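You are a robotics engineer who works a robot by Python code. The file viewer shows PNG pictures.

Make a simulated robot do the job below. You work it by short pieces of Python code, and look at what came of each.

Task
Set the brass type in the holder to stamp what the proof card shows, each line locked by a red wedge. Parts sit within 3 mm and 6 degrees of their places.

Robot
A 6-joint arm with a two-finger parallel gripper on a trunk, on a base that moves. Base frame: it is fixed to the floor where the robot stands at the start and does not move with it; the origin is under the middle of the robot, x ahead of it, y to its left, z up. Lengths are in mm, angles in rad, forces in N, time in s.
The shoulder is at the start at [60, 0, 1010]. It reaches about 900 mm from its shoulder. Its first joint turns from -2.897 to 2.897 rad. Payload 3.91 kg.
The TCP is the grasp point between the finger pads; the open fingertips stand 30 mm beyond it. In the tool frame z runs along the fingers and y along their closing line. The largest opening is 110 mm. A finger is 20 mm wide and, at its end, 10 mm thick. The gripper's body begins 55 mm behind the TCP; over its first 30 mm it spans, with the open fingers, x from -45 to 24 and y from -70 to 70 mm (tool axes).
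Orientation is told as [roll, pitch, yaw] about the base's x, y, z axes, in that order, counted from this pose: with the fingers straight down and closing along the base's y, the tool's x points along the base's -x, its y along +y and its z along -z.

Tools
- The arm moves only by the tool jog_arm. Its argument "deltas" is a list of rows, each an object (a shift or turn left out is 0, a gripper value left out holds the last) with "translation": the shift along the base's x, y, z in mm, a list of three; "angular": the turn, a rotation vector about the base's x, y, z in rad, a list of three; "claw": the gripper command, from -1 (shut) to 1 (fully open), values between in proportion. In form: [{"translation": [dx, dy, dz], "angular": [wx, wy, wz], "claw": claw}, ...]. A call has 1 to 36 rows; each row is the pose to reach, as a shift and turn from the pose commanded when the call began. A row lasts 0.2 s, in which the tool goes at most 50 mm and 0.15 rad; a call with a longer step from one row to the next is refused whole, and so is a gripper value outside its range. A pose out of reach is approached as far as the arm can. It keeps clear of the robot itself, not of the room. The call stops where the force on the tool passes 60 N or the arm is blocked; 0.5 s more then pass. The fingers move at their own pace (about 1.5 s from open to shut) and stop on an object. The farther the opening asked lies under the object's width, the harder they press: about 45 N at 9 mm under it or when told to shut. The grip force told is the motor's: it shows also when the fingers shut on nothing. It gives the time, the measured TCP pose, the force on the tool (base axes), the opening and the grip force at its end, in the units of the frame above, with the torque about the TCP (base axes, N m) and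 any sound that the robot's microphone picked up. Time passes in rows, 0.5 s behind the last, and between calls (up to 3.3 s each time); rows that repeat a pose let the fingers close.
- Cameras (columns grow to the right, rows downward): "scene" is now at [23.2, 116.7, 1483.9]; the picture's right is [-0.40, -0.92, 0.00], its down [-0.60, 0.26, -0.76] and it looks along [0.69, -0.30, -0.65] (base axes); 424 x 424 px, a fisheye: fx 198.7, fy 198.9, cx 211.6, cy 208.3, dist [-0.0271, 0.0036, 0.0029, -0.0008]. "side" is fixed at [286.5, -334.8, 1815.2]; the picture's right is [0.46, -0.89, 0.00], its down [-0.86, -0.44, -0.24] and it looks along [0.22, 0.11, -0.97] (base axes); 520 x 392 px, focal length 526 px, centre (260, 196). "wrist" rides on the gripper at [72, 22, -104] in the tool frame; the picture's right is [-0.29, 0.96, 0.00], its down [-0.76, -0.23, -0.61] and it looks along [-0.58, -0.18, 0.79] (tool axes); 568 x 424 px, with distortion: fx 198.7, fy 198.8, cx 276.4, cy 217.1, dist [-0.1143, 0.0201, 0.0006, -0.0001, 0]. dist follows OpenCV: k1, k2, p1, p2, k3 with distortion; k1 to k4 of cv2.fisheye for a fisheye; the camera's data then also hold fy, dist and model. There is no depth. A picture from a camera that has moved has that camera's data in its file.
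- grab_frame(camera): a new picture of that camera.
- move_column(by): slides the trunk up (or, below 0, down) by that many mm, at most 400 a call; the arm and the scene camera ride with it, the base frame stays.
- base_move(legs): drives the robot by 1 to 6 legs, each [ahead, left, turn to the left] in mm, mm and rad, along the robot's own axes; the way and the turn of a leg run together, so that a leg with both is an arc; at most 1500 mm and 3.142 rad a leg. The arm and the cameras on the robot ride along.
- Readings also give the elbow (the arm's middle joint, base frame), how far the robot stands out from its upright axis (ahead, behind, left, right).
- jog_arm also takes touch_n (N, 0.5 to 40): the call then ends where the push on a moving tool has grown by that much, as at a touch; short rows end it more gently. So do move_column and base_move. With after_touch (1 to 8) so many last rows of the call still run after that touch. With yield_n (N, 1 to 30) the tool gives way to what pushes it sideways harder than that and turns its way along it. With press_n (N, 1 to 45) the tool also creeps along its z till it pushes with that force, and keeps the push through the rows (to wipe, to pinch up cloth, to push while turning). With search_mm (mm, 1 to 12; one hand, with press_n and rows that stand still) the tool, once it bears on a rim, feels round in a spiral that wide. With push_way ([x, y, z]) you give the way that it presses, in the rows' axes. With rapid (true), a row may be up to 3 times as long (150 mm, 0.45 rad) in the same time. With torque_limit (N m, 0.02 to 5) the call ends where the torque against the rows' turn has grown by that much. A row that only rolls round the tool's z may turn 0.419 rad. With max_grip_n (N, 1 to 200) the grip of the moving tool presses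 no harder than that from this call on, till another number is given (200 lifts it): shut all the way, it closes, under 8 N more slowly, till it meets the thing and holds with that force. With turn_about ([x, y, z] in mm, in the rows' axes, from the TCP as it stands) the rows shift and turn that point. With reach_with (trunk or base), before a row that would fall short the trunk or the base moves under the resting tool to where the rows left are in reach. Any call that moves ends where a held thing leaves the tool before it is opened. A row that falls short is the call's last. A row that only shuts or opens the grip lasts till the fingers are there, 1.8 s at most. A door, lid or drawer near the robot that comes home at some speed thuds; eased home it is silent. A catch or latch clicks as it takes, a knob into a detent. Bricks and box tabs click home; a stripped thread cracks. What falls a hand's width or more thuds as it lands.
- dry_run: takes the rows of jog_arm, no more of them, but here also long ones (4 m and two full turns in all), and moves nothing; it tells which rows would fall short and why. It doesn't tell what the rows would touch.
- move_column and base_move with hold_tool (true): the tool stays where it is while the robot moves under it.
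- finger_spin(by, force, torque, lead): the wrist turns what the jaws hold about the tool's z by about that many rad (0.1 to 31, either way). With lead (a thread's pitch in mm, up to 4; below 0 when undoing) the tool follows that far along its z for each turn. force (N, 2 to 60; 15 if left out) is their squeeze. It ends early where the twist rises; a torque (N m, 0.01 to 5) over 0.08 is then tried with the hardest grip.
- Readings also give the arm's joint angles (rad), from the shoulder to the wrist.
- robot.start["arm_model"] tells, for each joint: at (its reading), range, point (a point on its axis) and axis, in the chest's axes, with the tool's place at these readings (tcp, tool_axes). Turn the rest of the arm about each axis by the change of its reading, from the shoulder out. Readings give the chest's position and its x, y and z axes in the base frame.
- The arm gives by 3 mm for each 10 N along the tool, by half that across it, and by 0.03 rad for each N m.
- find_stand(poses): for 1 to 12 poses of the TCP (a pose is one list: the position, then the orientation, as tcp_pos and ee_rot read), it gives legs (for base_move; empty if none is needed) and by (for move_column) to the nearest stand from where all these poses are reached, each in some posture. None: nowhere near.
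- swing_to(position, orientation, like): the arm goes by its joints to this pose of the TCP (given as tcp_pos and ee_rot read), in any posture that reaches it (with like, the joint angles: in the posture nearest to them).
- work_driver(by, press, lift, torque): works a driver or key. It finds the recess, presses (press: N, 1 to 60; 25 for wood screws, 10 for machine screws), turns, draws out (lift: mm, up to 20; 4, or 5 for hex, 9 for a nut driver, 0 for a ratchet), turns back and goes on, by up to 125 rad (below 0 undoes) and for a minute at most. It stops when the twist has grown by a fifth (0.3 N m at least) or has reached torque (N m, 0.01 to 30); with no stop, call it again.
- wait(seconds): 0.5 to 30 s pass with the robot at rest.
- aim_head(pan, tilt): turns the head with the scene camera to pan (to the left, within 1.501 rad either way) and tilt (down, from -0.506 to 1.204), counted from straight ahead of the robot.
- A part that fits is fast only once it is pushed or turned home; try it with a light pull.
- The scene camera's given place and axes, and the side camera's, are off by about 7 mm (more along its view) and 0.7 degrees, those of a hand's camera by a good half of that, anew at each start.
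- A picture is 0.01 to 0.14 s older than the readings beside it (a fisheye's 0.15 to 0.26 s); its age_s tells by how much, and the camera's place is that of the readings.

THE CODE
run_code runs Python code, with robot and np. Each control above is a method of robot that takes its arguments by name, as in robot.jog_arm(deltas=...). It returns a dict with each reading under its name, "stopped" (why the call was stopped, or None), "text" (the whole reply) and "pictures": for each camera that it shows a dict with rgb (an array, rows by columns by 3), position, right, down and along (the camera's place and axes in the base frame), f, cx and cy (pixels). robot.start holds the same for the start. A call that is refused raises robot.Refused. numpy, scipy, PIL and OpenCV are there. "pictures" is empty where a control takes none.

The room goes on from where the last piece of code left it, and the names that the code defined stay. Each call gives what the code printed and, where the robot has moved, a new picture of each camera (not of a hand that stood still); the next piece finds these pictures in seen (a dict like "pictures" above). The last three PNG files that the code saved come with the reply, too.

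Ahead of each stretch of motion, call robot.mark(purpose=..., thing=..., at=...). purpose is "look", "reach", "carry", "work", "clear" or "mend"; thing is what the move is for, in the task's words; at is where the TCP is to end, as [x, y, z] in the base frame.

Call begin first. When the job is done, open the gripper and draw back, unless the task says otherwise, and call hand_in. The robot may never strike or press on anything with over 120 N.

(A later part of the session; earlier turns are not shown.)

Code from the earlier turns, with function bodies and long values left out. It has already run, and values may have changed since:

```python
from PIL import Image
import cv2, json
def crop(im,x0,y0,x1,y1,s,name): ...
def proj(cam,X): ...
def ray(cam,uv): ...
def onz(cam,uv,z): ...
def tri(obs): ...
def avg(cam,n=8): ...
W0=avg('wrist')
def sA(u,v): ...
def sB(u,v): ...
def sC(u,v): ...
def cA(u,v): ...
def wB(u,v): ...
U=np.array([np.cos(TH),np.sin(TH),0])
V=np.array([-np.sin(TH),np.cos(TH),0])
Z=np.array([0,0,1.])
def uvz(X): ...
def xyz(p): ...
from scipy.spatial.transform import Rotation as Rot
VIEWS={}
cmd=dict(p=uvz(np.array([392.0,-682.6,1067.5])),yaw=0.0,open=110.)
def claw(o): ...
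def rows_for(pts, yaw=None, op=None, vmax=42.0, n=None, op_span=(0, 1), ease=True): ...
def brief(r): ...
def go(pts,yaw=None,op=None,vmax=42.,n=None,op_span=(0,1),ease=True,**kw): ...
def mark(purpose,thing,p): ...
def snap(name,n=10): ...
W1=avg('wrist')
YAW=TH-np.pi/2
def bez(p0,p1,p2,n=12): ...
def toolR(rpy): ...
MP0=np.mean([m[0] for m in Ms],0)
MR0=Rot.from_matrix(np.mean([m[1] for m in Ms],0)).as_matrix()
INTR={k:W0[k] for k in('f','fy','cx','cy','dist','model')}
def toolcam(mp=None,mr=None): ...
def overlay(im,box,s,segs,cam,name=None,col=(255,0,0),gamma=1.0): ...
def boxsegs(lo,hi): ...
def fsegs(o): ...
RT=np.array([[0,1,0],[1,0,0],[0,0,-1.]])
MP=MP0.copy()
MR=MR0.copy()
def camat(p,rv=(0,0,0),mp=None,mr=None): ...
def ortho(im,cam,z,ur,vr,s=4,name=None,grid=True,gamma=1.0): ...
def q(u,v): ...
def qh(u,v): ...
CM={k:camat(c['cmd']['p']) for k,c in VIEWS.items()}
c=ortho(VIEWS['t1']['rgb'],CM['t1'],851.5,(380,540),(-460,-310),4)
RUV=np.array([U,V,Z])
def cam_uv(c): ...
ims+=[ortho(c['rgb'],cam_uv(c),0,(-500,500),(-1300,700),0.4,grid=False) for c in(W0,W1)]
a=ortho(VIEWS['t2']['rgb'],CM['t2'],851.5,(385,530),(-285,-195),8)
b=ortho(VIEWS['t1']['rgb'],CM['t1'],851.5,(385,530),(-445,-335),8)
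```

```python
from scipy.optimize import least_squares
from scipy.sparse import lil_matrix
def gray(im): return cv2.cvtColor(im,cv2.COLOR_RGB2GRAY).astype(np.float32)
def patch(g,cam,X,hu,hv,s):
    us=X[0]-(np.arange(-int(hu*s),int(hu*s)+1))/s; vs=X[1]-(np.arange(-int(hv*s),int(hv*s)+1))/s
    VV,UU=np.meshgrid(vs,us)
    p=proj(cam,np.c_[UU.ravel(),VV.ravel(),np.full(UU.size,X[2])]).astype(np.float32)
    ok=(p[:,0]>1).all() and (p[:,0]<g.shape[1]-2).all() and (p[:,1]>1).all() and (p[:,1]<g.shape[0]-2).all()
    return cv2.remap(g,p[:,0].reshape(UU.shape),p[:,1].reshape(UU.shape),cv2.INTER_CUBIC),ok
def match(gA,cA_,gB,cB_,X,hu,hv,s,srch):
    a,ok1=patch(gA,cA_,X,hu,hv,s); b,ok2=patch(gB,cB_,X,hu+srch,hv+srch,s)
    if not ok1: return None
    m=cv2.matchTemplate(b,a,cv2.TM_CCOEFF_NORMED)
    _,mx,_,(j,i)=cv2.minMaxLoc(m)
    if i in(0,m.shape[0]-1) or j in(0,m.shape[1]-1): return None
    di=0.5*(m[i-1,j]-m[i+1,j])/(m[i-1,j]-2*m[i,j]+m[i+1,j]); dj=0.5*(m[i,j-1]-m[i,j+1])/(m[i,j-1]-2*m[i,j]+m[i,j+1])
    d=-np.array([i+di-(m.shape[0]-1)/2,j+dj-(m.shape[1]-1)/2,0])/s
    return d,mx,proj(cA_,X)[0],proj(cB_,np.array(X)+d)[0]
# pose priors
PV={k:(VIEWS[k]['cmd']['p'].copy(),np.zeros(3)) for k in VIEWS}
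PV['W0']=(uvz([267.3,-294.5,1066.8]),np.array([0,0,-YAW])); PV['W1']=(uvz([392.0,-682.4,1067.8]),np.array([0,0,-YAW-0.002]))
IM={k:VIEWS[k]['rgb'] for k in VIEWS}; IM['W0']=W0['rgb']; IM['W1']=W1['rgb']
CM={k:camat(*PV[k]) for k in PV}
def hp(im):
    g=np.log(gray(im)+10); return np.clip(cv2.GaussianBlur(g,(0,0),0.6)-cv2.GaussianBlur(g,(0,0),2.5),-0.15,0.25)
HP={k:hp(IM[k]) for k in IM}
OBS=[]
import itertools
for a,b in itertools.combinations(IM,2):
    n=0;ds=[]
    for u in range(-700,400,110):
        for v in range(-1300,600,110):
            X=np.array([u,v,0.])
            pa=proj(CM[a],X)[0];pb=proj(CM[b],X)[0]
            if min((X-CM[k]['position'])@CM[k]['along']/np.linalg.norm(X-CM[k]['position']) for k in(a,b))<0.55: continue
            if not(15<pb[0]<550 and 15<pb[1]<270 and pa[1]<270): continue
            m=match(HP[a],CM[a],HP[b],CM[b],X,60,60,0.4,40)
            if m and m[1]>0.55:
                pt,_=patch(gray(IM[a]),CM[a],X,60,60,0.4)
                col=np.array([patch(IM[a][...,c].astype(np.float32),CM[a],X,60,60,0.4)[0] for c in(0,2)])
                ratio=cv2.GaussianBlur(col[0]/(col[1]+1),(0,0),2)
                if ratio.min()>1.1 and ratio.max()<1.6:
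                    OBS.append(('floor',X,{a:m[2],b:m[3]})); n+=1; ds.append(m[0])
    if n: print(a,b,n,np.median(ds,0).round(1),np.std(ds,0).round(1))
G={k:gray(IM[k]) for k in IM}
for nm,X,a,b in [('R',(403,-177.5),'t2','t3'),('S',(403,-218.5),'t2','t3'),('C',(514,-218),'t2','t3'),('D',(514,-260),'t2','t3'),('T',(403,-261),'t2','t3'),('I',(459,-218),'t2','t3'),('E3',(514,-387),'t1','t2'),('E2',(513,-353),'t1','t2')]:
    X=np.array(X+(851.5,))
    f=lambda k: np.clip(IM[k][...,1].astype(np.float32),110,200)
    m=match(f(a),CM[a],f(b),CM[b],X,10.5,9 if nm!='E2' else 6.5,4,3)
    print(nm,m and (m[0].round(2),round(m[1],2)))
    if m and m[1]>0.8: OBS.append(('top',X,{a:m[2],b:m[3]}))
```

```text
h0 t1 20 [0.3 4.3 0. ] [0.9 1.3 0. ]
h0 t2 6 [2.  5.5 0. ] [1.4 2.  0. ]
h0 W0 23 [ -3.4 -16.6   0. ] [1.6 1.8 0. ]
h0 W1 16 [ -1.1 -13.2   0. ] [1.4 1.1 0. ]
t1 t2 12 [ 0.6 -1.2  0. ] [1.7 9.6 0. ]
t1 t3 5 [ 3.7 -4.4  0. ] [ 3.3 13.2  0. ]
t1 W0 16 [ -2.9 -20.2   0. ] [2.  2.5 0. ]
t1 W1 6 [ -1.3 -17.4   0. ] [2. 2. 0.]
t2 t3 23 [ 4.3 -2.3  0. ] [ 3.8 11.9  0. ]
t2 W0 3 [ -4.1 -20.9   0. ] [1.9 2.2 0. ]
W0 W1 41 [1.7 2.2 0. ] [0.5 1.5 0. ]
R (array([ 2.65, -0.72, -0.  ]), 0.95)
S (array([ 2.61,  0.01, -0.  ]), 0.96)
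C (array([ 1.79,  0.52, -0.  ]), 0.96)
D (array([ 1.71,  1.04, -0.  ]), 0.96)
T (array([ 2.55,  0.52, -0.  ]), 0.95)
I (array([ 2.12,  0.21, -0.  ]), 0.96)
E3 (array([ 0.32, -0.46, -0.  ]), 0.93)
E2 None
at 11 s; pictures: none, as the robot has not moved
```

```python
def cp(x0,y0,s,X,Y): return np.array([x0+(X+.5)/s-.5,y0+(Y+.5)/s-.5])
FING=[((1,-19),cp(200,160,9,438,260)),((-1,-19),cp(200,160,9,511,426)),((1,19),cp(200,160,9,886,134)),
      ((1,54.95),cp(330,145,10,167,176)),((-1,54.95),cp(330,145,10,188,398)),((1,-54.95),cp(140,185,10,676,155))]
OBS2=OBS+[('free',np.array([375,-497,828.]),{'t1':q(508,657),'h0':qh(537,122)}),('free',np.array([403,-345,849.]),{'t1':q(415,155),'t2':q(594,695)}),
 ('free',np.array([403,-388,849.]),{'t1':q(474,330),'t2':q(620,786)}),('free',np.array([482,-560,828.]),{'t1':q(804,721),'h0':qh(837,202)}),('free',np.array([688,-323,818.]),{'t2':q(1358,405),'t3':q(1259,753)})]
keys=list(PV)
def unpack(x):
    mr=Rot.from_rotvec(x[:3]*1e-3).as_matrix()@MR0; mp=MP0+x[3:6]
    cams={}
    for i,k in enumerate(keys):
        d=x[9+6*i:15+6*i]
        cams[k]=camat(PV[k][0]+d[:3],(Rot.from_rotvec(d[3:]*1e-3)*Rot.from_rotvec(PV[k][1])).as_rotvec(),mp,mr)
    return mp,mr,cams
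tc0=dict(INTR,position=np.zeros(3),right=np.array([1,0,0.]),down=np.array([0,1,0.]),along=np.array([0,0,1.]))
RAYS=[{k:ray(tc0,p)[0] for k,p in o[2].items()} for o in OBS2]
def res(x,verbose=False):
    mp,mr,cams=unpack(x); R=[]
    A={k:np.array([c['right'],c['down'],c['along']]) for k,c in cams.items()}
    for o,rs in zip(OBS2,RAYS):
        (ka,ra),(kb,rb)=rs.items(); da=ra@A[ka]; db=rb@A[kb]; pa=cams[ka]['position']; pb=cams[kb]['position']
        if o[0]=='free':
            n=np.cross(da,db); n/=np.linalg.norm(n); e=(pb-pa)@n; R.append(e/0.6)
        else:
            z=x[8] if o[0]=='floor' else 851.5+x[6]
            Xa=pa+da*(z-pa[2])/da[2]; dd=Xb=Xa-pb; dd=dd/np.linalg.norm(dd); e=np.cross(dd,db)*198.7
            R+=list(e/(0.25 if o[0]=='floor' else 0.25))
            if verbose and o[0]=='top': print(Xa.round(2),e.round(2))
    tc=toolcam(mp,mr)
    for (sx,y),p in FING:
        e=proj(tc,[sx*(9+x[7]),y,30])[0]-p; R+=list(e/0.3)
        if verbose: print('f',e.round(2))
    R+=list(x[:3]/7)+list(x[3:6]/4)+[x[7]/2,x[8]/3]
    for i,k in enumerate(keys):
        d=x[9+6*i:15+6*i]; sp=0.6 if k[0]!='W' else 1.0
        R+=list(d[:3]/sp)+list(d[3:]/2.0)
    return np.array(R)
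sol=least_squares(res,np.zeros(9+6*len(keys)),loss='soft_l1',f_scale=1.5)
sol=least_squares(res,sol.x,loss='cauchy',f_scale=2.0)
x=sol.x; res(x,True)
cov=np.linalg.inv(sol.jac.T@sol.jac)
print('rot',x[:3].round(2),'pos',x[3:6].round(2),'ztop',851.5+x[6],'halfw',9+x[7],'floor',x[8]); print('sd',np.sqrt(np.diag(cov))[:9].round(2))
for i,k in enumerate(keys): print(k,x[9+6*i:15+6*i].round(2))
print(np.median(np.abs(sol.fun)))
```

```text
[ 404.23 -176.59  851.4 ] [ 0.01 -0.07  0.04]
[ 404.36 -217.09  851.4 ] [ 0.1  -0.03  0.01]
[ 514.63 -216.14  851.4 ] [-0.04 -0.02 -0.  ]
[ 514.99 -258.    851.4 ] [-0.07  0.03 -0.06]
[ 404.49 -259.25  851.4 ] [ 0.03  0.01 -0.01]
[ 459.86 -216.37  851.4 ] [-0.01  0.02 -0.02]
[ 515.95 -385.93  851.4 ] [-0.08 -0.24  0.17]
f [ 0.31 -0.22]
f [0.41 0.18]
f [-0.72  0.47]
f [ 0.01 -0.05]
f [ 0.02 -0.42]
f [-0.4   0.03]
rot [  5.86 -10.9   -3.21] pos [ 2.97 -0.5   1.83] ztop 851.403431721691 halfw 9.1376163640221 floor -0.22089625767710042
sd [1.34 1.82 1.84 0.37 0.31 0.45 0.87 0.17 2.46]
h0 [-0.18 -0.07 -0.14  1.   -0.39 -1.69]
t1 [ 0.95 -0.39  0.19 -0.79 -0.03  0.04]
t2 [-0.1   0.38 -0.08 -1.25 -0.27  0.11]
t3 [-2.96 -0.1  -0.05 -0.5   0.27 -0.26]
W0 [ 0.28  0.26  0.39  0.06  0.29 -0.05]
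W1 [ 0.02  0.23 -0.1   0.79  0.11  0.95]
0.14416905810553063
at 11 s; pictures: none, as the robot has not moved
```

```python
MP,MR,CMF=unpack(x)
AM=robot.start['arm_model']
CHEST=np.array([124.4,-388.5,1009.5]); HEAD=-0.002
def fk(qs):
    p=np.array(AM['tcp'],float); R=np.array(AM['tool_axes']).T
    for i in range(6,-1,-1):
        ax=np.array(AM['axis'][i]); 
        if not ax.any(): continue
        Ri=Rot.from_rotvec(ax/np.linalg.norm(ax)*(qs[i]-AM['at'][i])).as_matrix(); o=np.array(AM['point'][i])
        p=o+Ri@(p-o); R=Ri@R
    Rh=Rot.from_euler('z',HEAD).as_matrix()
    p=CHEST+Rh@p; R=Rh@R
    return uvz(p),Rot.from_matrix(RUV@R@RT.T).as_rotvec()
for i,k in enumerate(keys[:4]):
    c=VIEWS[k]; rd=c['read']; p,rv=fk(rd['joint angles'])
    camtcp=uvz(c['position'])-RT@MP0
    print(k,'fit',x[9+6*i:15+6*i].round(1),'| fk',(p-c['cmd']['p']).round(1),(rv*1e3).round(1),'| read',(uvz(rd['tcp_pos'])-c['cmd']['p']).round(1),'| cam',(camtcp-c['cmd']['p']).round(1),rd['joint angles'],rd['chest position'],rd['trunk travel left (down, up)'])
r=robot.grab_frame(camera='wrist'); print(r['text'])
print([uvz(robot.grab_frame(camera='wrist')['pictures']['wrist']['position']).round(1) for i in range(4)])
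```

```text
h0 fit [-0.2 -0.1 -0.1  1.  -0.4 -1.7] | fk [-1.1 -2.3 -1.3] [-1.6  1.  -4.3] | read [-0.4 -1.4 -1.4] | cam [-0.1 -1.8 -2. ] [0.15, 0.414, 0.0, 1.653, -0.002, 1.075, 1.096] [124.3, -389.2, 1009.6] [-450.0, 140.0]
t1 fit [ 1.  -0.4  0.2 -0.8 -0.   0. ] | fk [ 1.5 -3.3  0.7] [-1.9  0.4 -4.2] | read [ 1.3 -2.6 -1.9] | cam [ 1.6 -3.  -0.4] [-0.258, 0.323, 0.0, 1.796, -0.002, 1.023, 1.504] [124.1, -388.9, 1009.6] [-450.0, 140.0]
t2 fit [-0.1  0.4 -0.1 -1.3 -0.3  0.1] | fk [ 0.8 -0.6  0.5] [-2.3  0.5 -4.2] | read [ 0.4 -1.  -0.3] | cam [ 1.2  0.1 -1.6] [-0.698, 0.391, 0.0, 1.733, -0.002, 1.019, 1.944] [123.8, -388.3, 1009.7] [-450.0, 140.0]
t3 fit [-3.  -0.1 -0.  -0.5  0.3 -0.3] | fk [-1.2  0.2  0.1] [-1.6  1.7 -5.2] | read [-2.5  0.9  0.3] | cam [-2.4  1.2 -0.1] [-1.014, 0.578, 0.0, 1.487, 0.0, 1.079, 2.26] [123.8, -388.0, 1009.7] [-450.0, 140.0]
taken
[array([ 422.4,  -66.6, 1044.2]), array([ 422.4,  -66.6, 1044.2]), array([ 422.4,  -66.6, 1044.2]), array([ 422.4,  -66.6, 1044.2])]
at 11 s; pictures: none, as the robot has not moved
```

```python
def est_pose(c):
    rd=c['read']; p,rv=fk(rd['joint angles'])
    return (p*1.5+uvz(rd['tcp_pos'])+uvz(c['position'])-RT@MP0)/3.5, rv
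for k in keys[:4]:
    p,rv=est_pose(VIEWS[k]); PV[k]=(p,np.array([0,0,-0.003]))
sol=least_squares(res,x*np.r_[np.ones(9),np.zeros(36)],loss='soft_l1',f_scale=1.5)
sol=least_squares(res,sol.x,loss='cauchy',f_scale=2.0); x=sol.x
print('rot',x[:3].round(2),'pos',x[3:6].round(2),'ztop',851.5+x[6],'halfw',9+x[7],'floor',x[8])
for i,k in enumerate(keys): print(k,x[9+6*i:15+6*i].round(2))
MP,MR,CM=unpack(x); ZT=851.5+x[6]
for n,o in {'sp2':[('t1',q(415,155)),('t2',q(594,695))],'w1':[('t1',q(474,330)),('t2',q(620,786))],
 'holdFL':[('t1',q(508,657)),('h0',qh(537,122))],'holdBL':[('t1',q(849,563)),('h0',qh(876,-2))],'red1':[('t1',q(804,721)),('h0',qh(837,202))],'rail1':[('t1',q(818,682)),('h0',qh(848,133))],
 'cardfoot':[('t2',q(1358,405)),('t3',q(1259,753))]}.items():
    X,e=tri([(CM[k],p) for k,p in o]); print(n,X.round(1),e)
a=ortho(IM['t1'],CM['t1'],835,(370,510),(-580,-480),7,gamma=0.7)
b=ortho(IM['h0'],CM['h0'],835,(370,510),(-580,-480),7,gamma=0.7)
Image.fromarray(np.hstack([a,b])).save('a.png')
a=ortho(IM['t3'],CM['t3'],ZT,(385,530),(-200,-110),8)
b=ortho(IM['t2'],CM['t2'],ZT,(385,530),(-370,-270),8)
Image.fromarray(np.hstack([a,b])).save('b.png')
```

```text
rot [  5.61 -10.56  -2.98] pos [ 2.96 -0.45  1.77] ztop 849.3544308938663 halfw 9.144680026165988 floor -0.7123022983428547
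h0 [ 0.34  0.    0.01  1.15  0.07 -0.98]
t1 [ 0.01 -0.06  0.16  0.07  0.24  0.35]
t2 [-0.21 -0.04  0.18 -1.37 -0.36  0.91]
t3 [-0.13 -0.04 -0.34 -1.79  0.25  0.96]
W0 [ 0.2   0.21  0.3   0.42  0.08 -1.51]
W1 [-0.19  0.16 -0.33  1.08  0.32 -0.48]
sp2 [ 405.3 -347.1  844.4] [array([ 0.28, -0.11]), array([-0.2 ,  0.06])]
w1 [ 405.2 -389.9  845.4] [array([-0.29,  0.1 ]), array([ 0.21, -0.06])]
holdFL [ 378.  -498.7  828.1] [array([-0.06,  0.02]), array([ 0.08, -0.03])]
holdBL [ 508.3 -498.1  826.7] [array([ 1.  , -0.09]), array([-1.39,  0.53])]
red1 [ 484.3 -560.3  830.4] [array([-0.18,  0.02]), array([ 0.24, -0.06])]
rail1 [ 489.5 -537.1  838.7] [array([ 0.3 , -0.03]), array([-0.41,  0.12])]
cardfoot [ 689.1 -322.4  819.7] [array([ 0.3 , -0.02]), array([-0.18, -0.04])]
at 11 s; pictures: a.png, b.png
```

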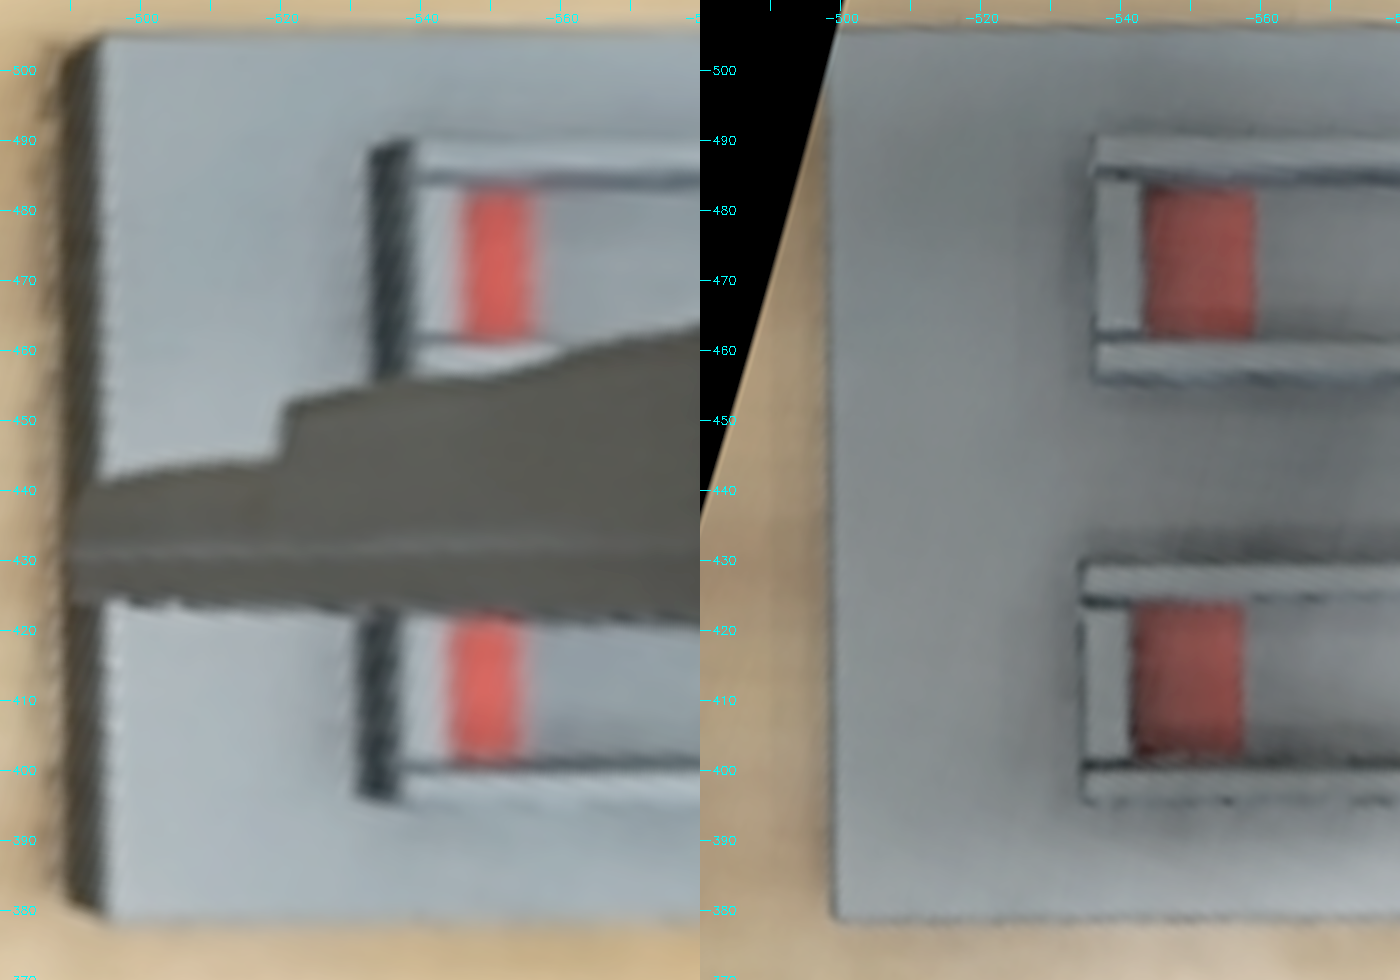

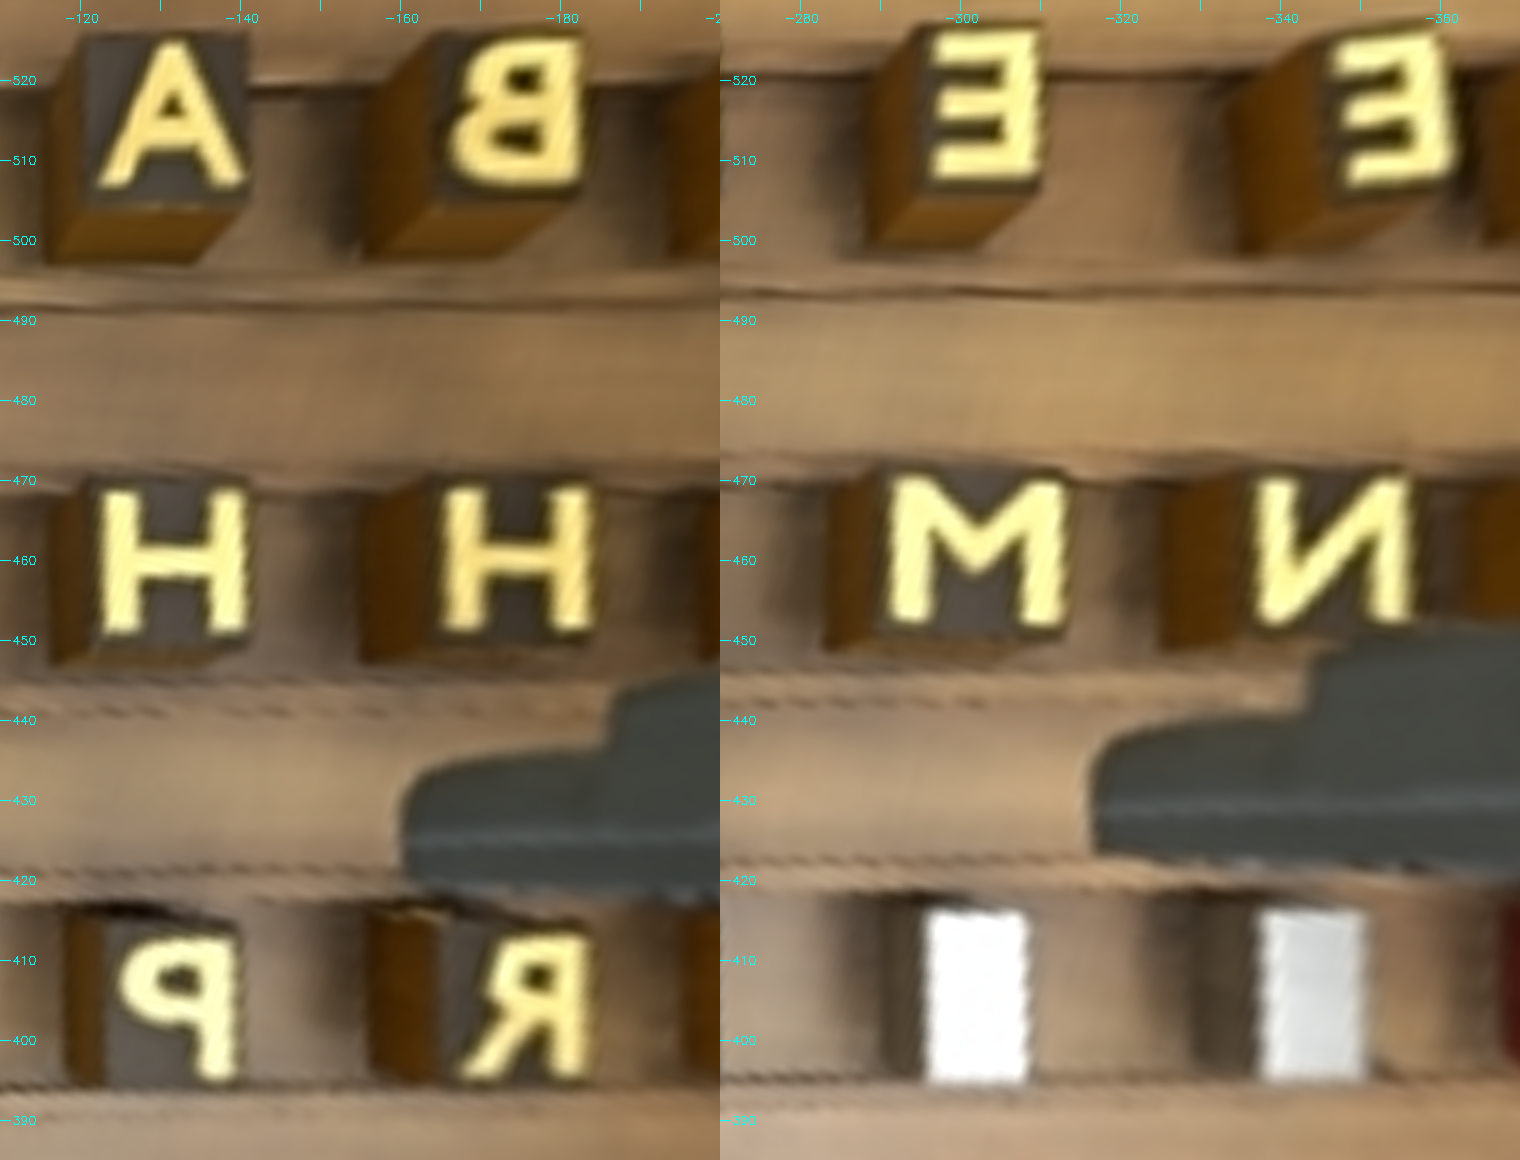

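```python
tc=toolcam(MP,MR)
def onax(cam,uv,ax,val):
    d=ray(cam,uv); t=(val-cam['position'][ax])/d[:,ax]; return cam['position']+d*t[:,None]
print('rail corners',onax(tc,[qh(1030,565),qh(370,700)],2,-55).round(1))
print('rail top',onax(tc,[qh(1108,668),qh(317,797)],0,24).round(1))
for xx in(24,30,35): print('body',xx,onax(tc,[qh(1110,700),qh(1297,960),qh(330,812),qh(226,1005)],0,xx).round(1).tolist())
# card: base edge and text points
print('card base',onz(CM['t1'],[q(1028,10),q(1000,540),q(975,790)],820).round(1).tolist(),onz(CM['t2'],[q(1030,485),q(996,790)],820).round(1).tolist(),onz(CM['h0'],[qh(1027,10),qh(1003,497)],820).round(1).tolist())
# card's left edge from t2 & t3; intersect with plane v = const
vL=onz(CM['t2'],[q(1030,485)],820)[0,1]
print('left edge',onax(CM['t2'],[q(1030,485),q(1200,540),q(1398,600)],1,vL).round(1).tolist())
print('right edge',onax(CM['h0'],[qh(1003,497),qh(1200,627),qh(1418,768)],1,onz(CM['h0'],[qh(1003,497)],820)[0,1]).round(1).tolist())
import matplotlib; matplotlib.use('Agg'); import matplotlib.pyplot as plt
def sample(im,cam,P):
    p=proj(cam,P.reshape(-1,3)).astype(np.float32).reshape(P.shape[:-1]+(2,))
    return cv2.remap(im.astype(np.float32),p[...,0],p[...,1],cv2.INTER_CUBIC)
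def profv(im,cam,z,u0,u1,v0,v1):
    vs=np.arange(v0,v1,0.1); us=np.arange(u0,u1,0.3); VV,UU=np.meshgrid(vs,us)
    return vs,sample(im,cam,np.stack([UU,VV,np.full_like(UU,z)],-1)).mean(0)
def profu(im,cam,z,u0,u1,v0,v1):
    vs=np.arange(v0,v1,0.3); us=np.arange(u0,u1,0.1); VV,UU=np.meshgrid(vs,us)
    return us,sample(im,cam,np.stack([UU,VV,np.full_like(UU,z)],-1)).mean(1)
fig,ax=plt.subplots(4,2,figsize=(16,12))
def pl(a,xy,t):
    for c,col in enumerate('rgb'): a.plot(xy[0],xy[1][:,c],col)
    a.set_title(t); a.minorticks_on(); a.grid(which='both',alpha=.4)
pl(ax[0,0],profv(IM['h0'],CM['h0'],838,467,479,-566,-530),'L1 left z838')
pl(ax[0,1],profv(IM['h0'],CM['h0'],838,467,479,-735,-705),'L1 right z838')
pl(ax[1,0],profv(IM['h0'],CM['h0'],838,406,418,-566,-530),'L2 left')
pl(ax[1,1],profv(IM['h0'],CM['h0'],838,406,417,-735,-705),'L2 right')
pl(ax[2,0],profu(IM['h0'],CM['h0'],838,450,496,-600,-570),'L1 across')
pl(ax[2,1],profu(IM['h0'],CM['h0'],838,390,436,-600,-570),'L2 across')
pl(ax[3,0],profu(IM['h0'],CM['h0'],838,450,496,-680,-650),'L1 across right')
pl(ax[3,1],profv(IM['t1'],CM['t1'],838,467,479,-566,-524),'L1 left t1')
plt.tight_layout(); plt.savefig('a.png',dpi=90); plt.close()
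```

```text
rail corners [[ 23.   53.6 -55. ]
 [ 23.4 -51.2 -55. ]]
rail top [[ 24.   52.7 -72.9]
 [ 24.  -50.8 -72.6]]
body 24 [[24.0, 50.8, -76.5], [24.0, 50.3, -97.7], [24.0, -46.6, -75.1], [24.0, -47.7, -96.6]]
body 30 [[30.0, 47.3, -79.5], [30.0, 46.9, -98.3], [30.0, -38.6, -78.3], [30.0, -39.6, -97.3]]
body 35 [[35.0, 44.5, -82.1], [35.0, 44.1, -98.7], [35.0, -32.0, -81.0], [35.0, -32.9, -97.9]]
card base [[568.3, -355.9, 820.0], [566.8, -507.2, 820.0], [566.0, -633.9, 820.0]] [[570.2, -322.4, 820.0], [570.3, -466.7, 820.0]] [[567.5, -514.4, 820.0], [567.0, -742.1, 820.0]]
left edge [[570.2, -322.4, 820.0], [585.1, -322.4, 880.8], [597.7, -322.4, 925.8]]
right edge [[567.0, -742.1, 820.0], [598.9, -742.1, 938.7], [614.0, -742.1, 1004.7]]
Traceback (most recent call last):
  File "code16", line 14, in <module>
    import matplotlib; matplotlib.use('Agg'); import matplotlib.pyplot as plt
    ^^^^^^^^^^^^^^^^^
ModuleNotFoundError: No module named 'matplotlib'
at 11 s; pictures: none, as the robot has not moved
```

```python
from scipy.ndimage import gaussian_filter1d as gf1
from scipy.signal import find_peaks
def sample(im,cam,P):
    p=proj(cam,P.reshape(-1,3)).astype(np.float32).reshape(P.shape[:-1]+(2,))
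    return cv2.remap(im.astype(np.float32),p[...,0],p[...,1],cv2.INTER_CUBIC)
def profv(im,cam,z,u0,u1,v0,v1):
    vs=np.arange(v0,v1,0.1); us=np.arange(u0,u1,0.3); VV,UU=np.meshgrid(vs,us)
    return vs,sample(im,cam,np.stack([UU,VV,np.full_like(UU,z)],-1)).mean(0)
def profu(im,cam,z,u0,u1,v0,v1):
    vs=np.arange(v0,v1,0.3); us=np.arange(u0,u1,0.1); VV,UU=np.meshgrid(vs,us)
    return us,sample(im,cam,np.stack([UU,VV,np.full_like(UU,z)],-1)).mean(1)
def plots(L,name,cols=2,w=800,h=260):
    T_=[]
    for (xs,ys),t in L:
        c=np.full((h,w,3),255,np.uint8); lo,hi=ys.min()-3,ys.max()+3
        X=(xs-xs[0])/(xs[-1]-xs[0])*(w-1)
        for v in range(int(np.ceil(xs[0])),int(xs[-1])+1):
            xx=int(round((v-xs[0])/(xs[-1]-xs[0])*(w-1))); cv2.line(c,(xx,0),(xx,h),(170,170,170) if v%5==0 else (230,230,230),1)
            if v%5==0: cv2.putText(c,str(v),(xx-14,h-4),0,0.4,(0,0,0),1)
        for ch,col in enumerate([(255,0,0),(0,160,0),(0,0,255)]):
            Y=(hi-ys[:,ch])/(hi-lo)*(h-20); cv2.polylines(c,[np.round(np.c_[X,Y]*16).astype(np.int32)],False,col,1,cv2.LINE_AA,4)
        cv2.putText(c,t,(5,14),0,0.5,(0,0,0),1); cv2.rectangle(c,(0,0),(w-1,h-1),(0,0,0),1); T_.append(c)
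    while len(T_)%cols: T_.append(np.full((h,w,3),255,np.uint8))
    Image.fromarray(np.vstack([np.hstack(T_[i:i+cols]) for i in range(0,len(T_),cols)])).save(name)
h=(IM['h0'],CM['h0'])
plots([(profv(*h,838,467,479,-566,-530),'L1 left z838'),(profv(*h,838,467,479,-735,-705),'L1 right z838'),(profv(*h,838,406,418,-566,-530),'L2 left'),(profv(*h,838,406,417,-735,-705),'L2 right'),
(profu(*h,838,450,496,-600,-570),'L1 across'),(profu(*h,838,390,436,-600,-570),'L2 across'),(profu(*h,838,450,496,-680,-650),'L1 across right'),(profv(IM['t1'],CM['t1'],838,467,479,-566,-524),'L1 left t1')],'a.png')
t1=(IM['t1'],CM['t1']);t2=(IM['t2'],CM['t2']);t3=(IM['t3'],CM['t3'])
zb=848.5
plots([(profv(*t2,zb,505.6,506.6,-232,-202),'C'),(profv(*t2,zb,450,470,-232,-202),'I'),(profv(*t2,zb,394.5,395.3,-232,-202),'S'),(profv(*t1,zb,450,451.5,-403,-373),'O1'),(profv(*t1,zb,505.4,506.4,-403,-373),'E3'),
(profv(*t1,845.4,398,412,-403,-373),'w1'),(profv(*t1,845.4,398,412,-362,-332),'sp2'),(profu(*t1,845.4,390,422,-350,-343),'sp2 u'),(profu(*t2,zb,444,476,-222.5,-220.5),'I u'),(profu(*t2,zb,495,531,-225.5,-224),'C u')],'b.png')
```

```text
at 11 s; pictures: a.png, b.png
```

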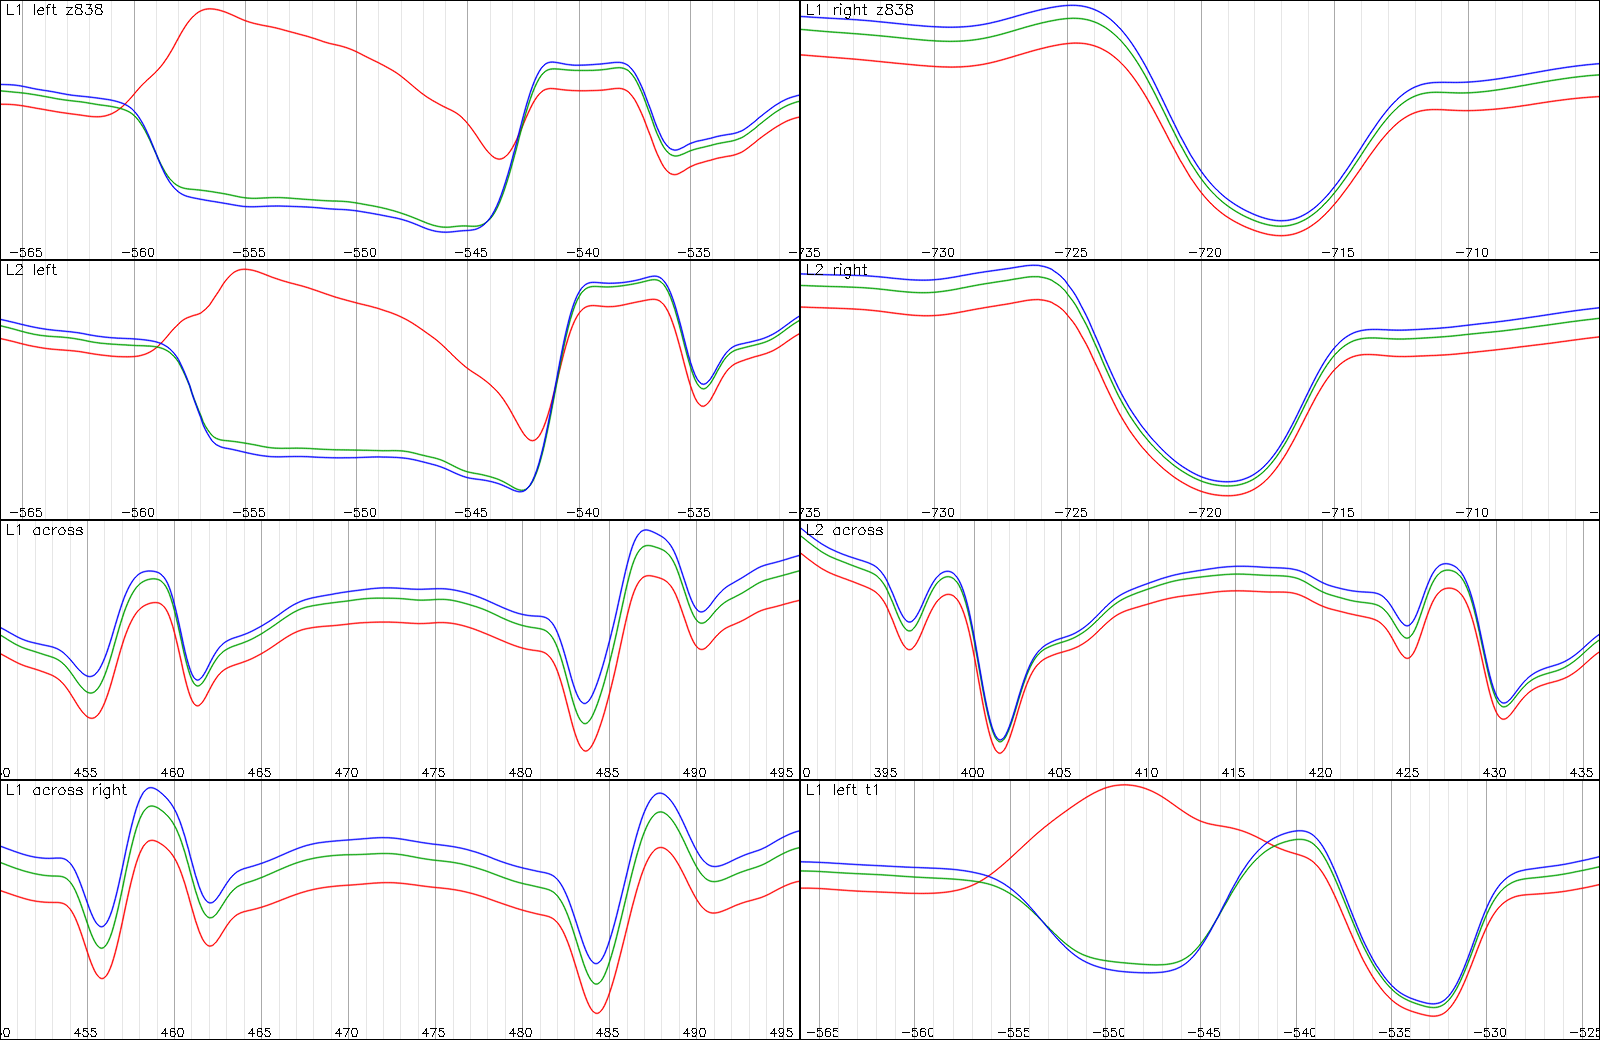

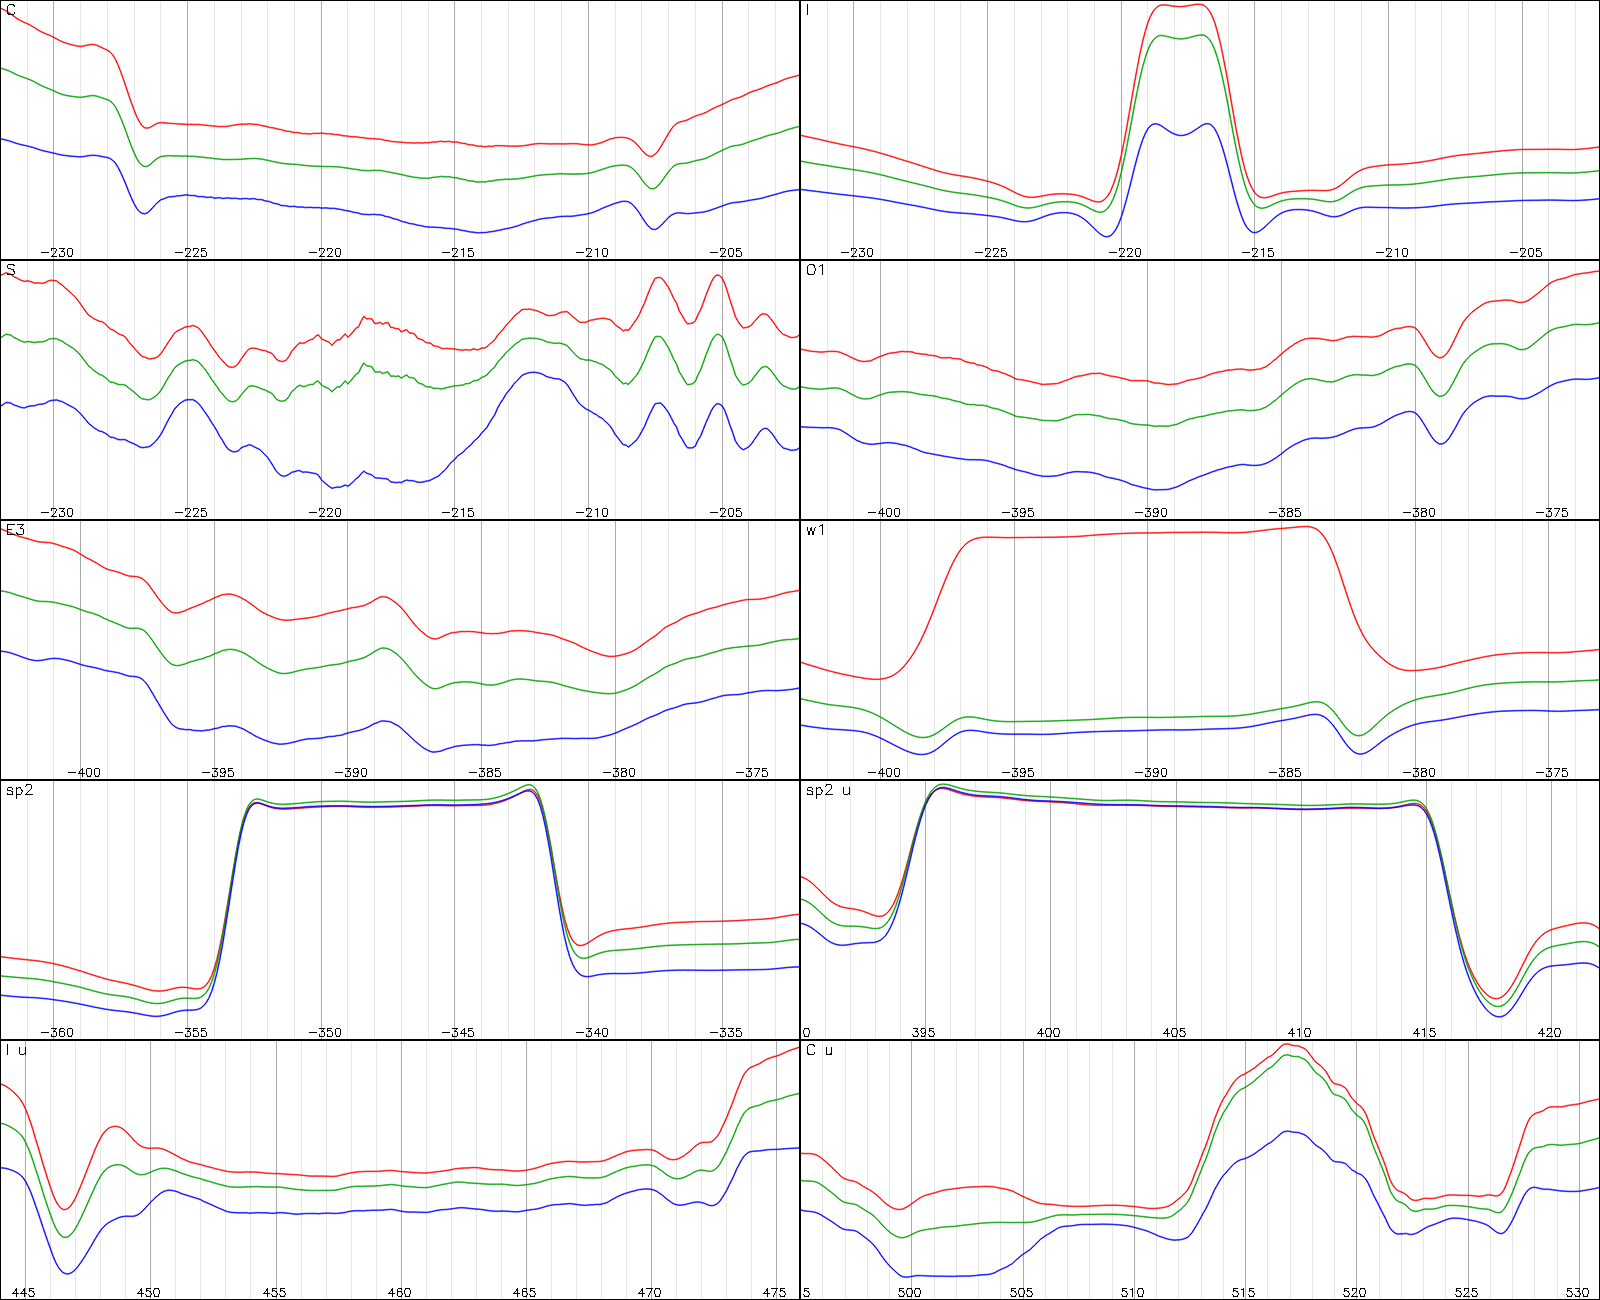

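```python
# glyph map: name -> (u,v of body centre, width, reference view)
GL={'A':(515.2,-130.6,21,'t3'),'B':(515.2,-173.5,18,'t3'),'C':(516.4,-217.3,19.8,'t2'),'D':(516.4,-259.8,20,'t2'),'E1':(516.4,-302.2,15.8,'t2'),'E2':(515.4,-353.5,15.8,'t2'),'E3':(516.4,-388.3,15.8,'t1'),'F':(516.4,-431,15.3,'t1'),
'H1':(460,-131.2,21,'t3'),'H2':(460,-174,21,'t3'),'I':(460.6,-217.7,12,'t2'),'L':(460.6,-260.3,15,'t2'),'M':(460.6,-302,24.5,'t2'),'N':(460.6,-346.5,21,'t1'),'O1':(460.6,-389.6,22,'t1'),'O2':(460.6,-432.3,22,'t1'),
'P':(404.6,-131.6,17,'t3'),'R':(404.9,-175.3,19.3,'t2'),'S':(405,-218,17,'t2'),'T':(405,-260.7,17,'t2')}
GONE=set()
def glyphim(im):
    g=im[...,1].astype(np.float32); return np.clip(g,110,190)
def grip_mask(op,held=False):
    tc=toolcam(MP,MR); m=np.zeros((424,568),np.uint8)
    def hull(lo,hi):
        P=np.array([[a,b,c] for a in np.linspace(lo[0],hi[0],3) for b in np.linspace(lo[1],hi[1],5) for c in np.linspace(lo[2],hi[2],3)])
        cv2.fillConvexPoly(m,cv2.convexHull(np.round(proj(tc,P)).astype(np.int32)),1)
    for s in(1,-1):
        hull((-10,s*op/2,8),(10,s*(op/2+10),30)); hull((-10,s*op/2,-52),(10,s*(op/2+15),12))
    if held: hull((-14,-12,15),(12,12,44))
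    cv2.fillPoly(m,[np.array([[140,276],[412,222],[450,262],[568,380],[568,424],[60,424]])],1)
    return cv2.dilate(m,np.ones((3,3),np.uint8))
def visible(cam,mask,P):
    if ((P-cam['position'])@cam['along']<20).any(): return np.zeros(len(P),bool)
    d=P-cam['position']; cs=d@cam['along']/np.linalg.norm(d,axis=1)
    p=np.round(proj(cam,P)).astype(int); ok=(p[:,0]>2)&(p[:,0]<565)&(p[:,1]>2)&(p[:,1]<421)&(cs>0.5)
    ok[ok]=mask[p[ok,1],p[ok,0]]==0
    return ok
def pose0(c):
    p,rv=est_pose(c); return p,rv+np.array([0.001,-0.001,0.002])
def loc_tray(c,verbose=True):
    p0,rv0=pose0(c); mask=grip_mask(c['read']['grip_width']); g=glyphim(c['rgb']); p,rv=p0,rv0
    for it in range(2):
        cam=camat(p,rv); O=[]
        for n,(u,v,w,k) in GL.items():
            if n in GONE: continue
            X=np.array([u,v,ZT]); P=X+np.array([[a,b,0] for a in(-10,0,10) for b in(-w/2,0,w/2)])
            if not visible(cam,mask,P).all(): continue
            m=match(glyphim(IM[k]),CM[k],g,cam,X,11,w/2+0.5,4,4)
            if m and m[1]>0.85: O.append((n,X,m[3]))
        def f(d):
            cm=camat(p0+d[:3],rv0+d[3:]*1e-3)
            return np.r_[np.concatenate([(proj(cm,X)[0]-uv)/0.3 for n,X,uv in O]) if O else [],d[:3]/1.0,d[3:]/1.5]
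        s=least_squares(f,np.zeros(6),loss='soft_l1'); p=p0+s.x[:3]; rv=rv0+s.x[3:]*1e-3
    c['pose']=(p,rv); c['cam']=camat(p,rv)
    if verbose: print('loc',p.round(2),(rv*1e3).round(1),'err vs cmd',(p-c['cmd']['p']).round(2),'vs est',s.x[:3].round(2),'fk-cmd',(fk(c['read']['joint angles'])[0]-c['cmd']['p']).round(2),[o[0] for o in O],'rms px',(np.sqrt(np.mean(s.fun[:-6]**2))*0.3).round(2) if O else None)
    return p,rv
p,rv=loc_tray(VIEWS['t3']); err=p-cmd['p']
def gripoff(w): return max(0,11-w/2)
u,v,w,_=GL['P']; tgt=np.array([u,v+gripoff(w),889.])
mark('reach','brass type P',tgt-[0,0,22])
r=go([tgt-err*0.6],op=34,n=4); c=snap('P_h'); loc_tray(c)
crop(c['rgb'],170,60,420,270,5,'a.png')
```

```text
loc [ 401.02 -139.36  939.94] [-0.6  0.8 -2.9] err vs cmd [-1.98  0.64 -0.06] vs est [-0.08 -0.03 -0.17] fk-cmd [-1.18  0.17  0.1 ] ['A', 'B', 'C', 'H1', 'H2', 'P', 'R'] rms px 0.03
t 12.4 tcp [ 403.8 -128.7  890.1] cmd [ 405.8 -129.5  889. ] rot [0.002, 0.001, -1.245] F [-0.1  0.3  0.1] M [0.03 0.02 0.  ] w 33.5 ff 0.1 stop None
    joints allow a turn about the tool's z of: [0.698, -5.236]
loc [ 403.66 -129.59  889.1 ] [ 5.2 -5.8 -2.8] err vs cmd [-2.13 -0.11  0.06] vs est [-0.8  -0.22 -1.14] fk-cmd [-0.4  -0.26  1.91] ['A', 'B', 'H1', 'H2', 'P'] rms px 0.06
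at 12 s; pictures: scene, wrist, side, a.png
```

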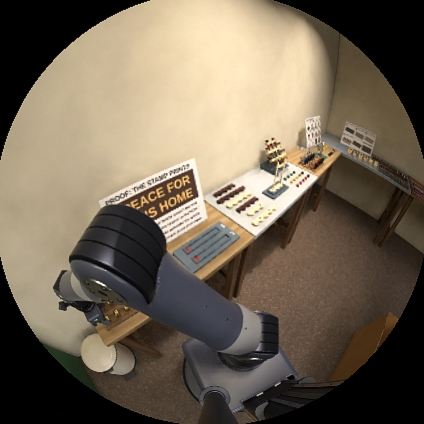

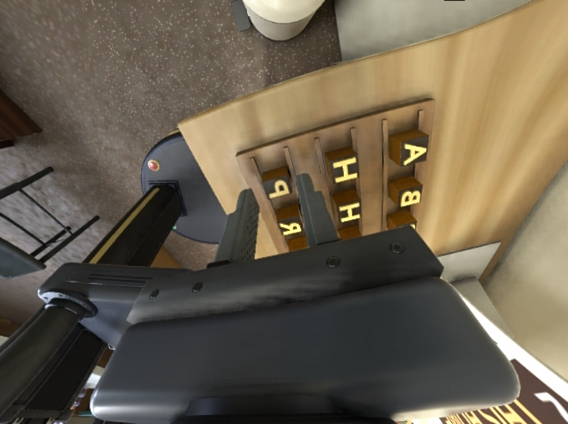

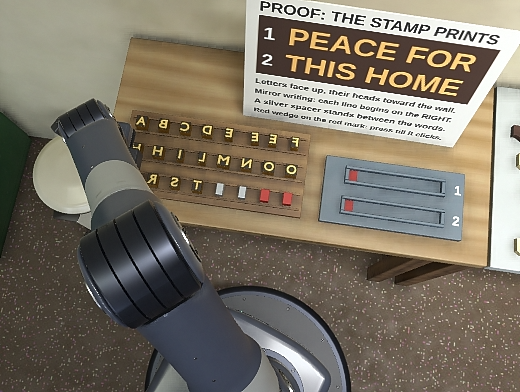

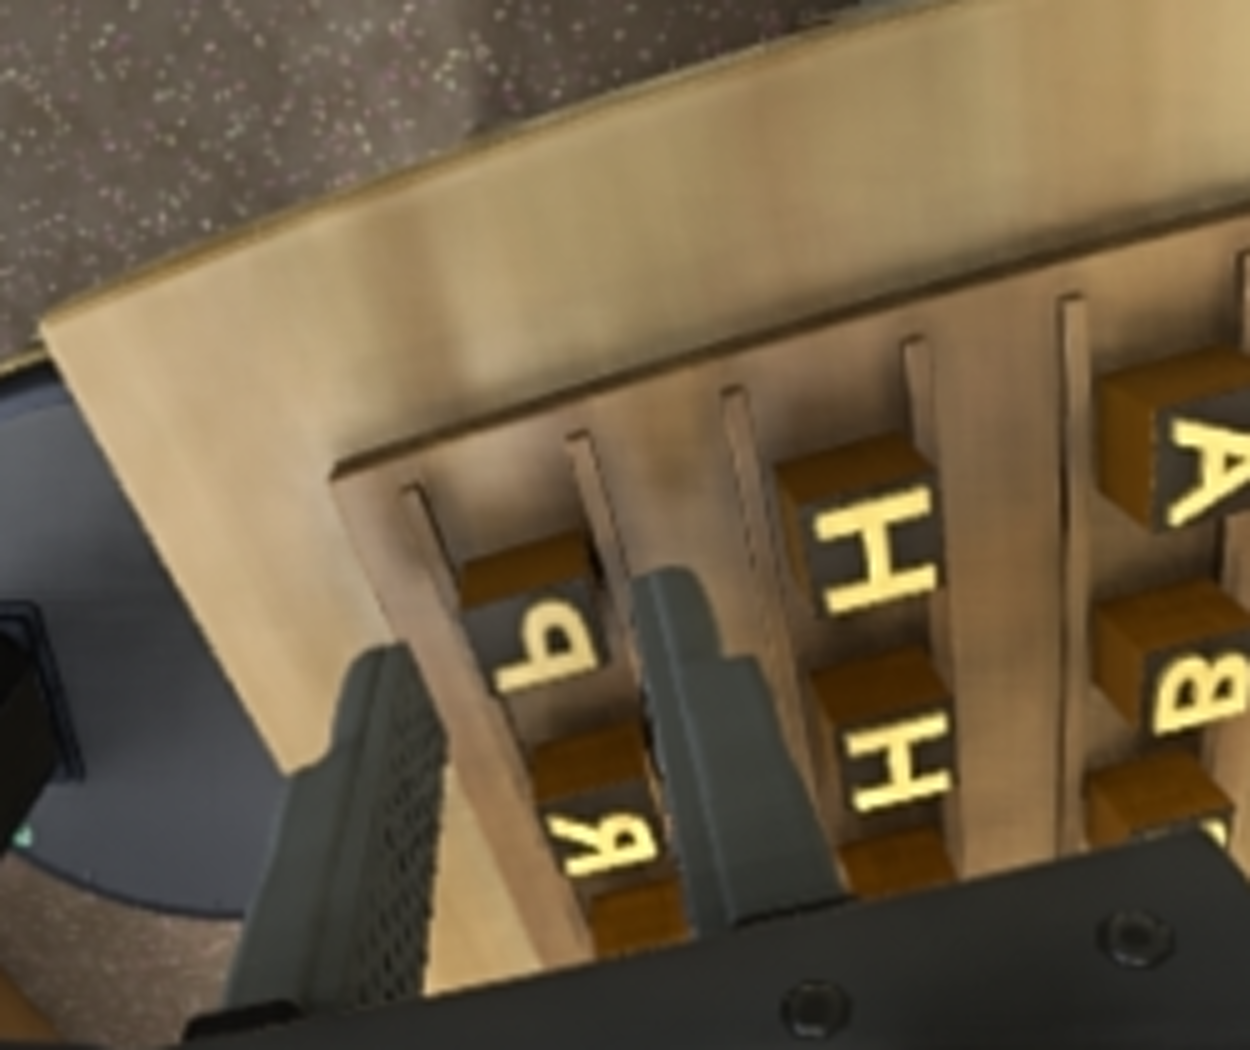

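```python
a=ortho(c['rgb'],c['cam'],848.7,(385,535),(-195,-110),8,'b.png',gamma=0.8)
p,rv=c['pose']; err=p-cmd['p']
tgt=np.array([404.7,-129.1,867.])
r=go([tgt-err],n=3)
c=snap('P_g0'); loc_tray(c)
crop(c['rgb'],220,140,360,260,9,'a.png')
```

```text
t 13.4 tcp [ 406.6 -129.1  866.1] cmd [ 406.8 -129.   866.9] rot [0.002, 0.001, -1.245] F [ 0.  -0.2 -0.6] M [0.   0.   0.04] w 33.5 ff 0.1 stop None
    joints allow a turn about the tool's z of: [0.698, -5.236]
loc [ 406.12 -129.79  865.88] [ 3.2 -3.8 -3. ] err vs cmd [-0.71 -0.8  -1.06] vs est [-0.65 -0.14 -0.17] fk-cmd [ 0.16 -1.24 -0.51] ['A', 'H1', 'P'] rms px 0.05
at 13 s; pictures: scene, wrist, side, b.png, a.png
```

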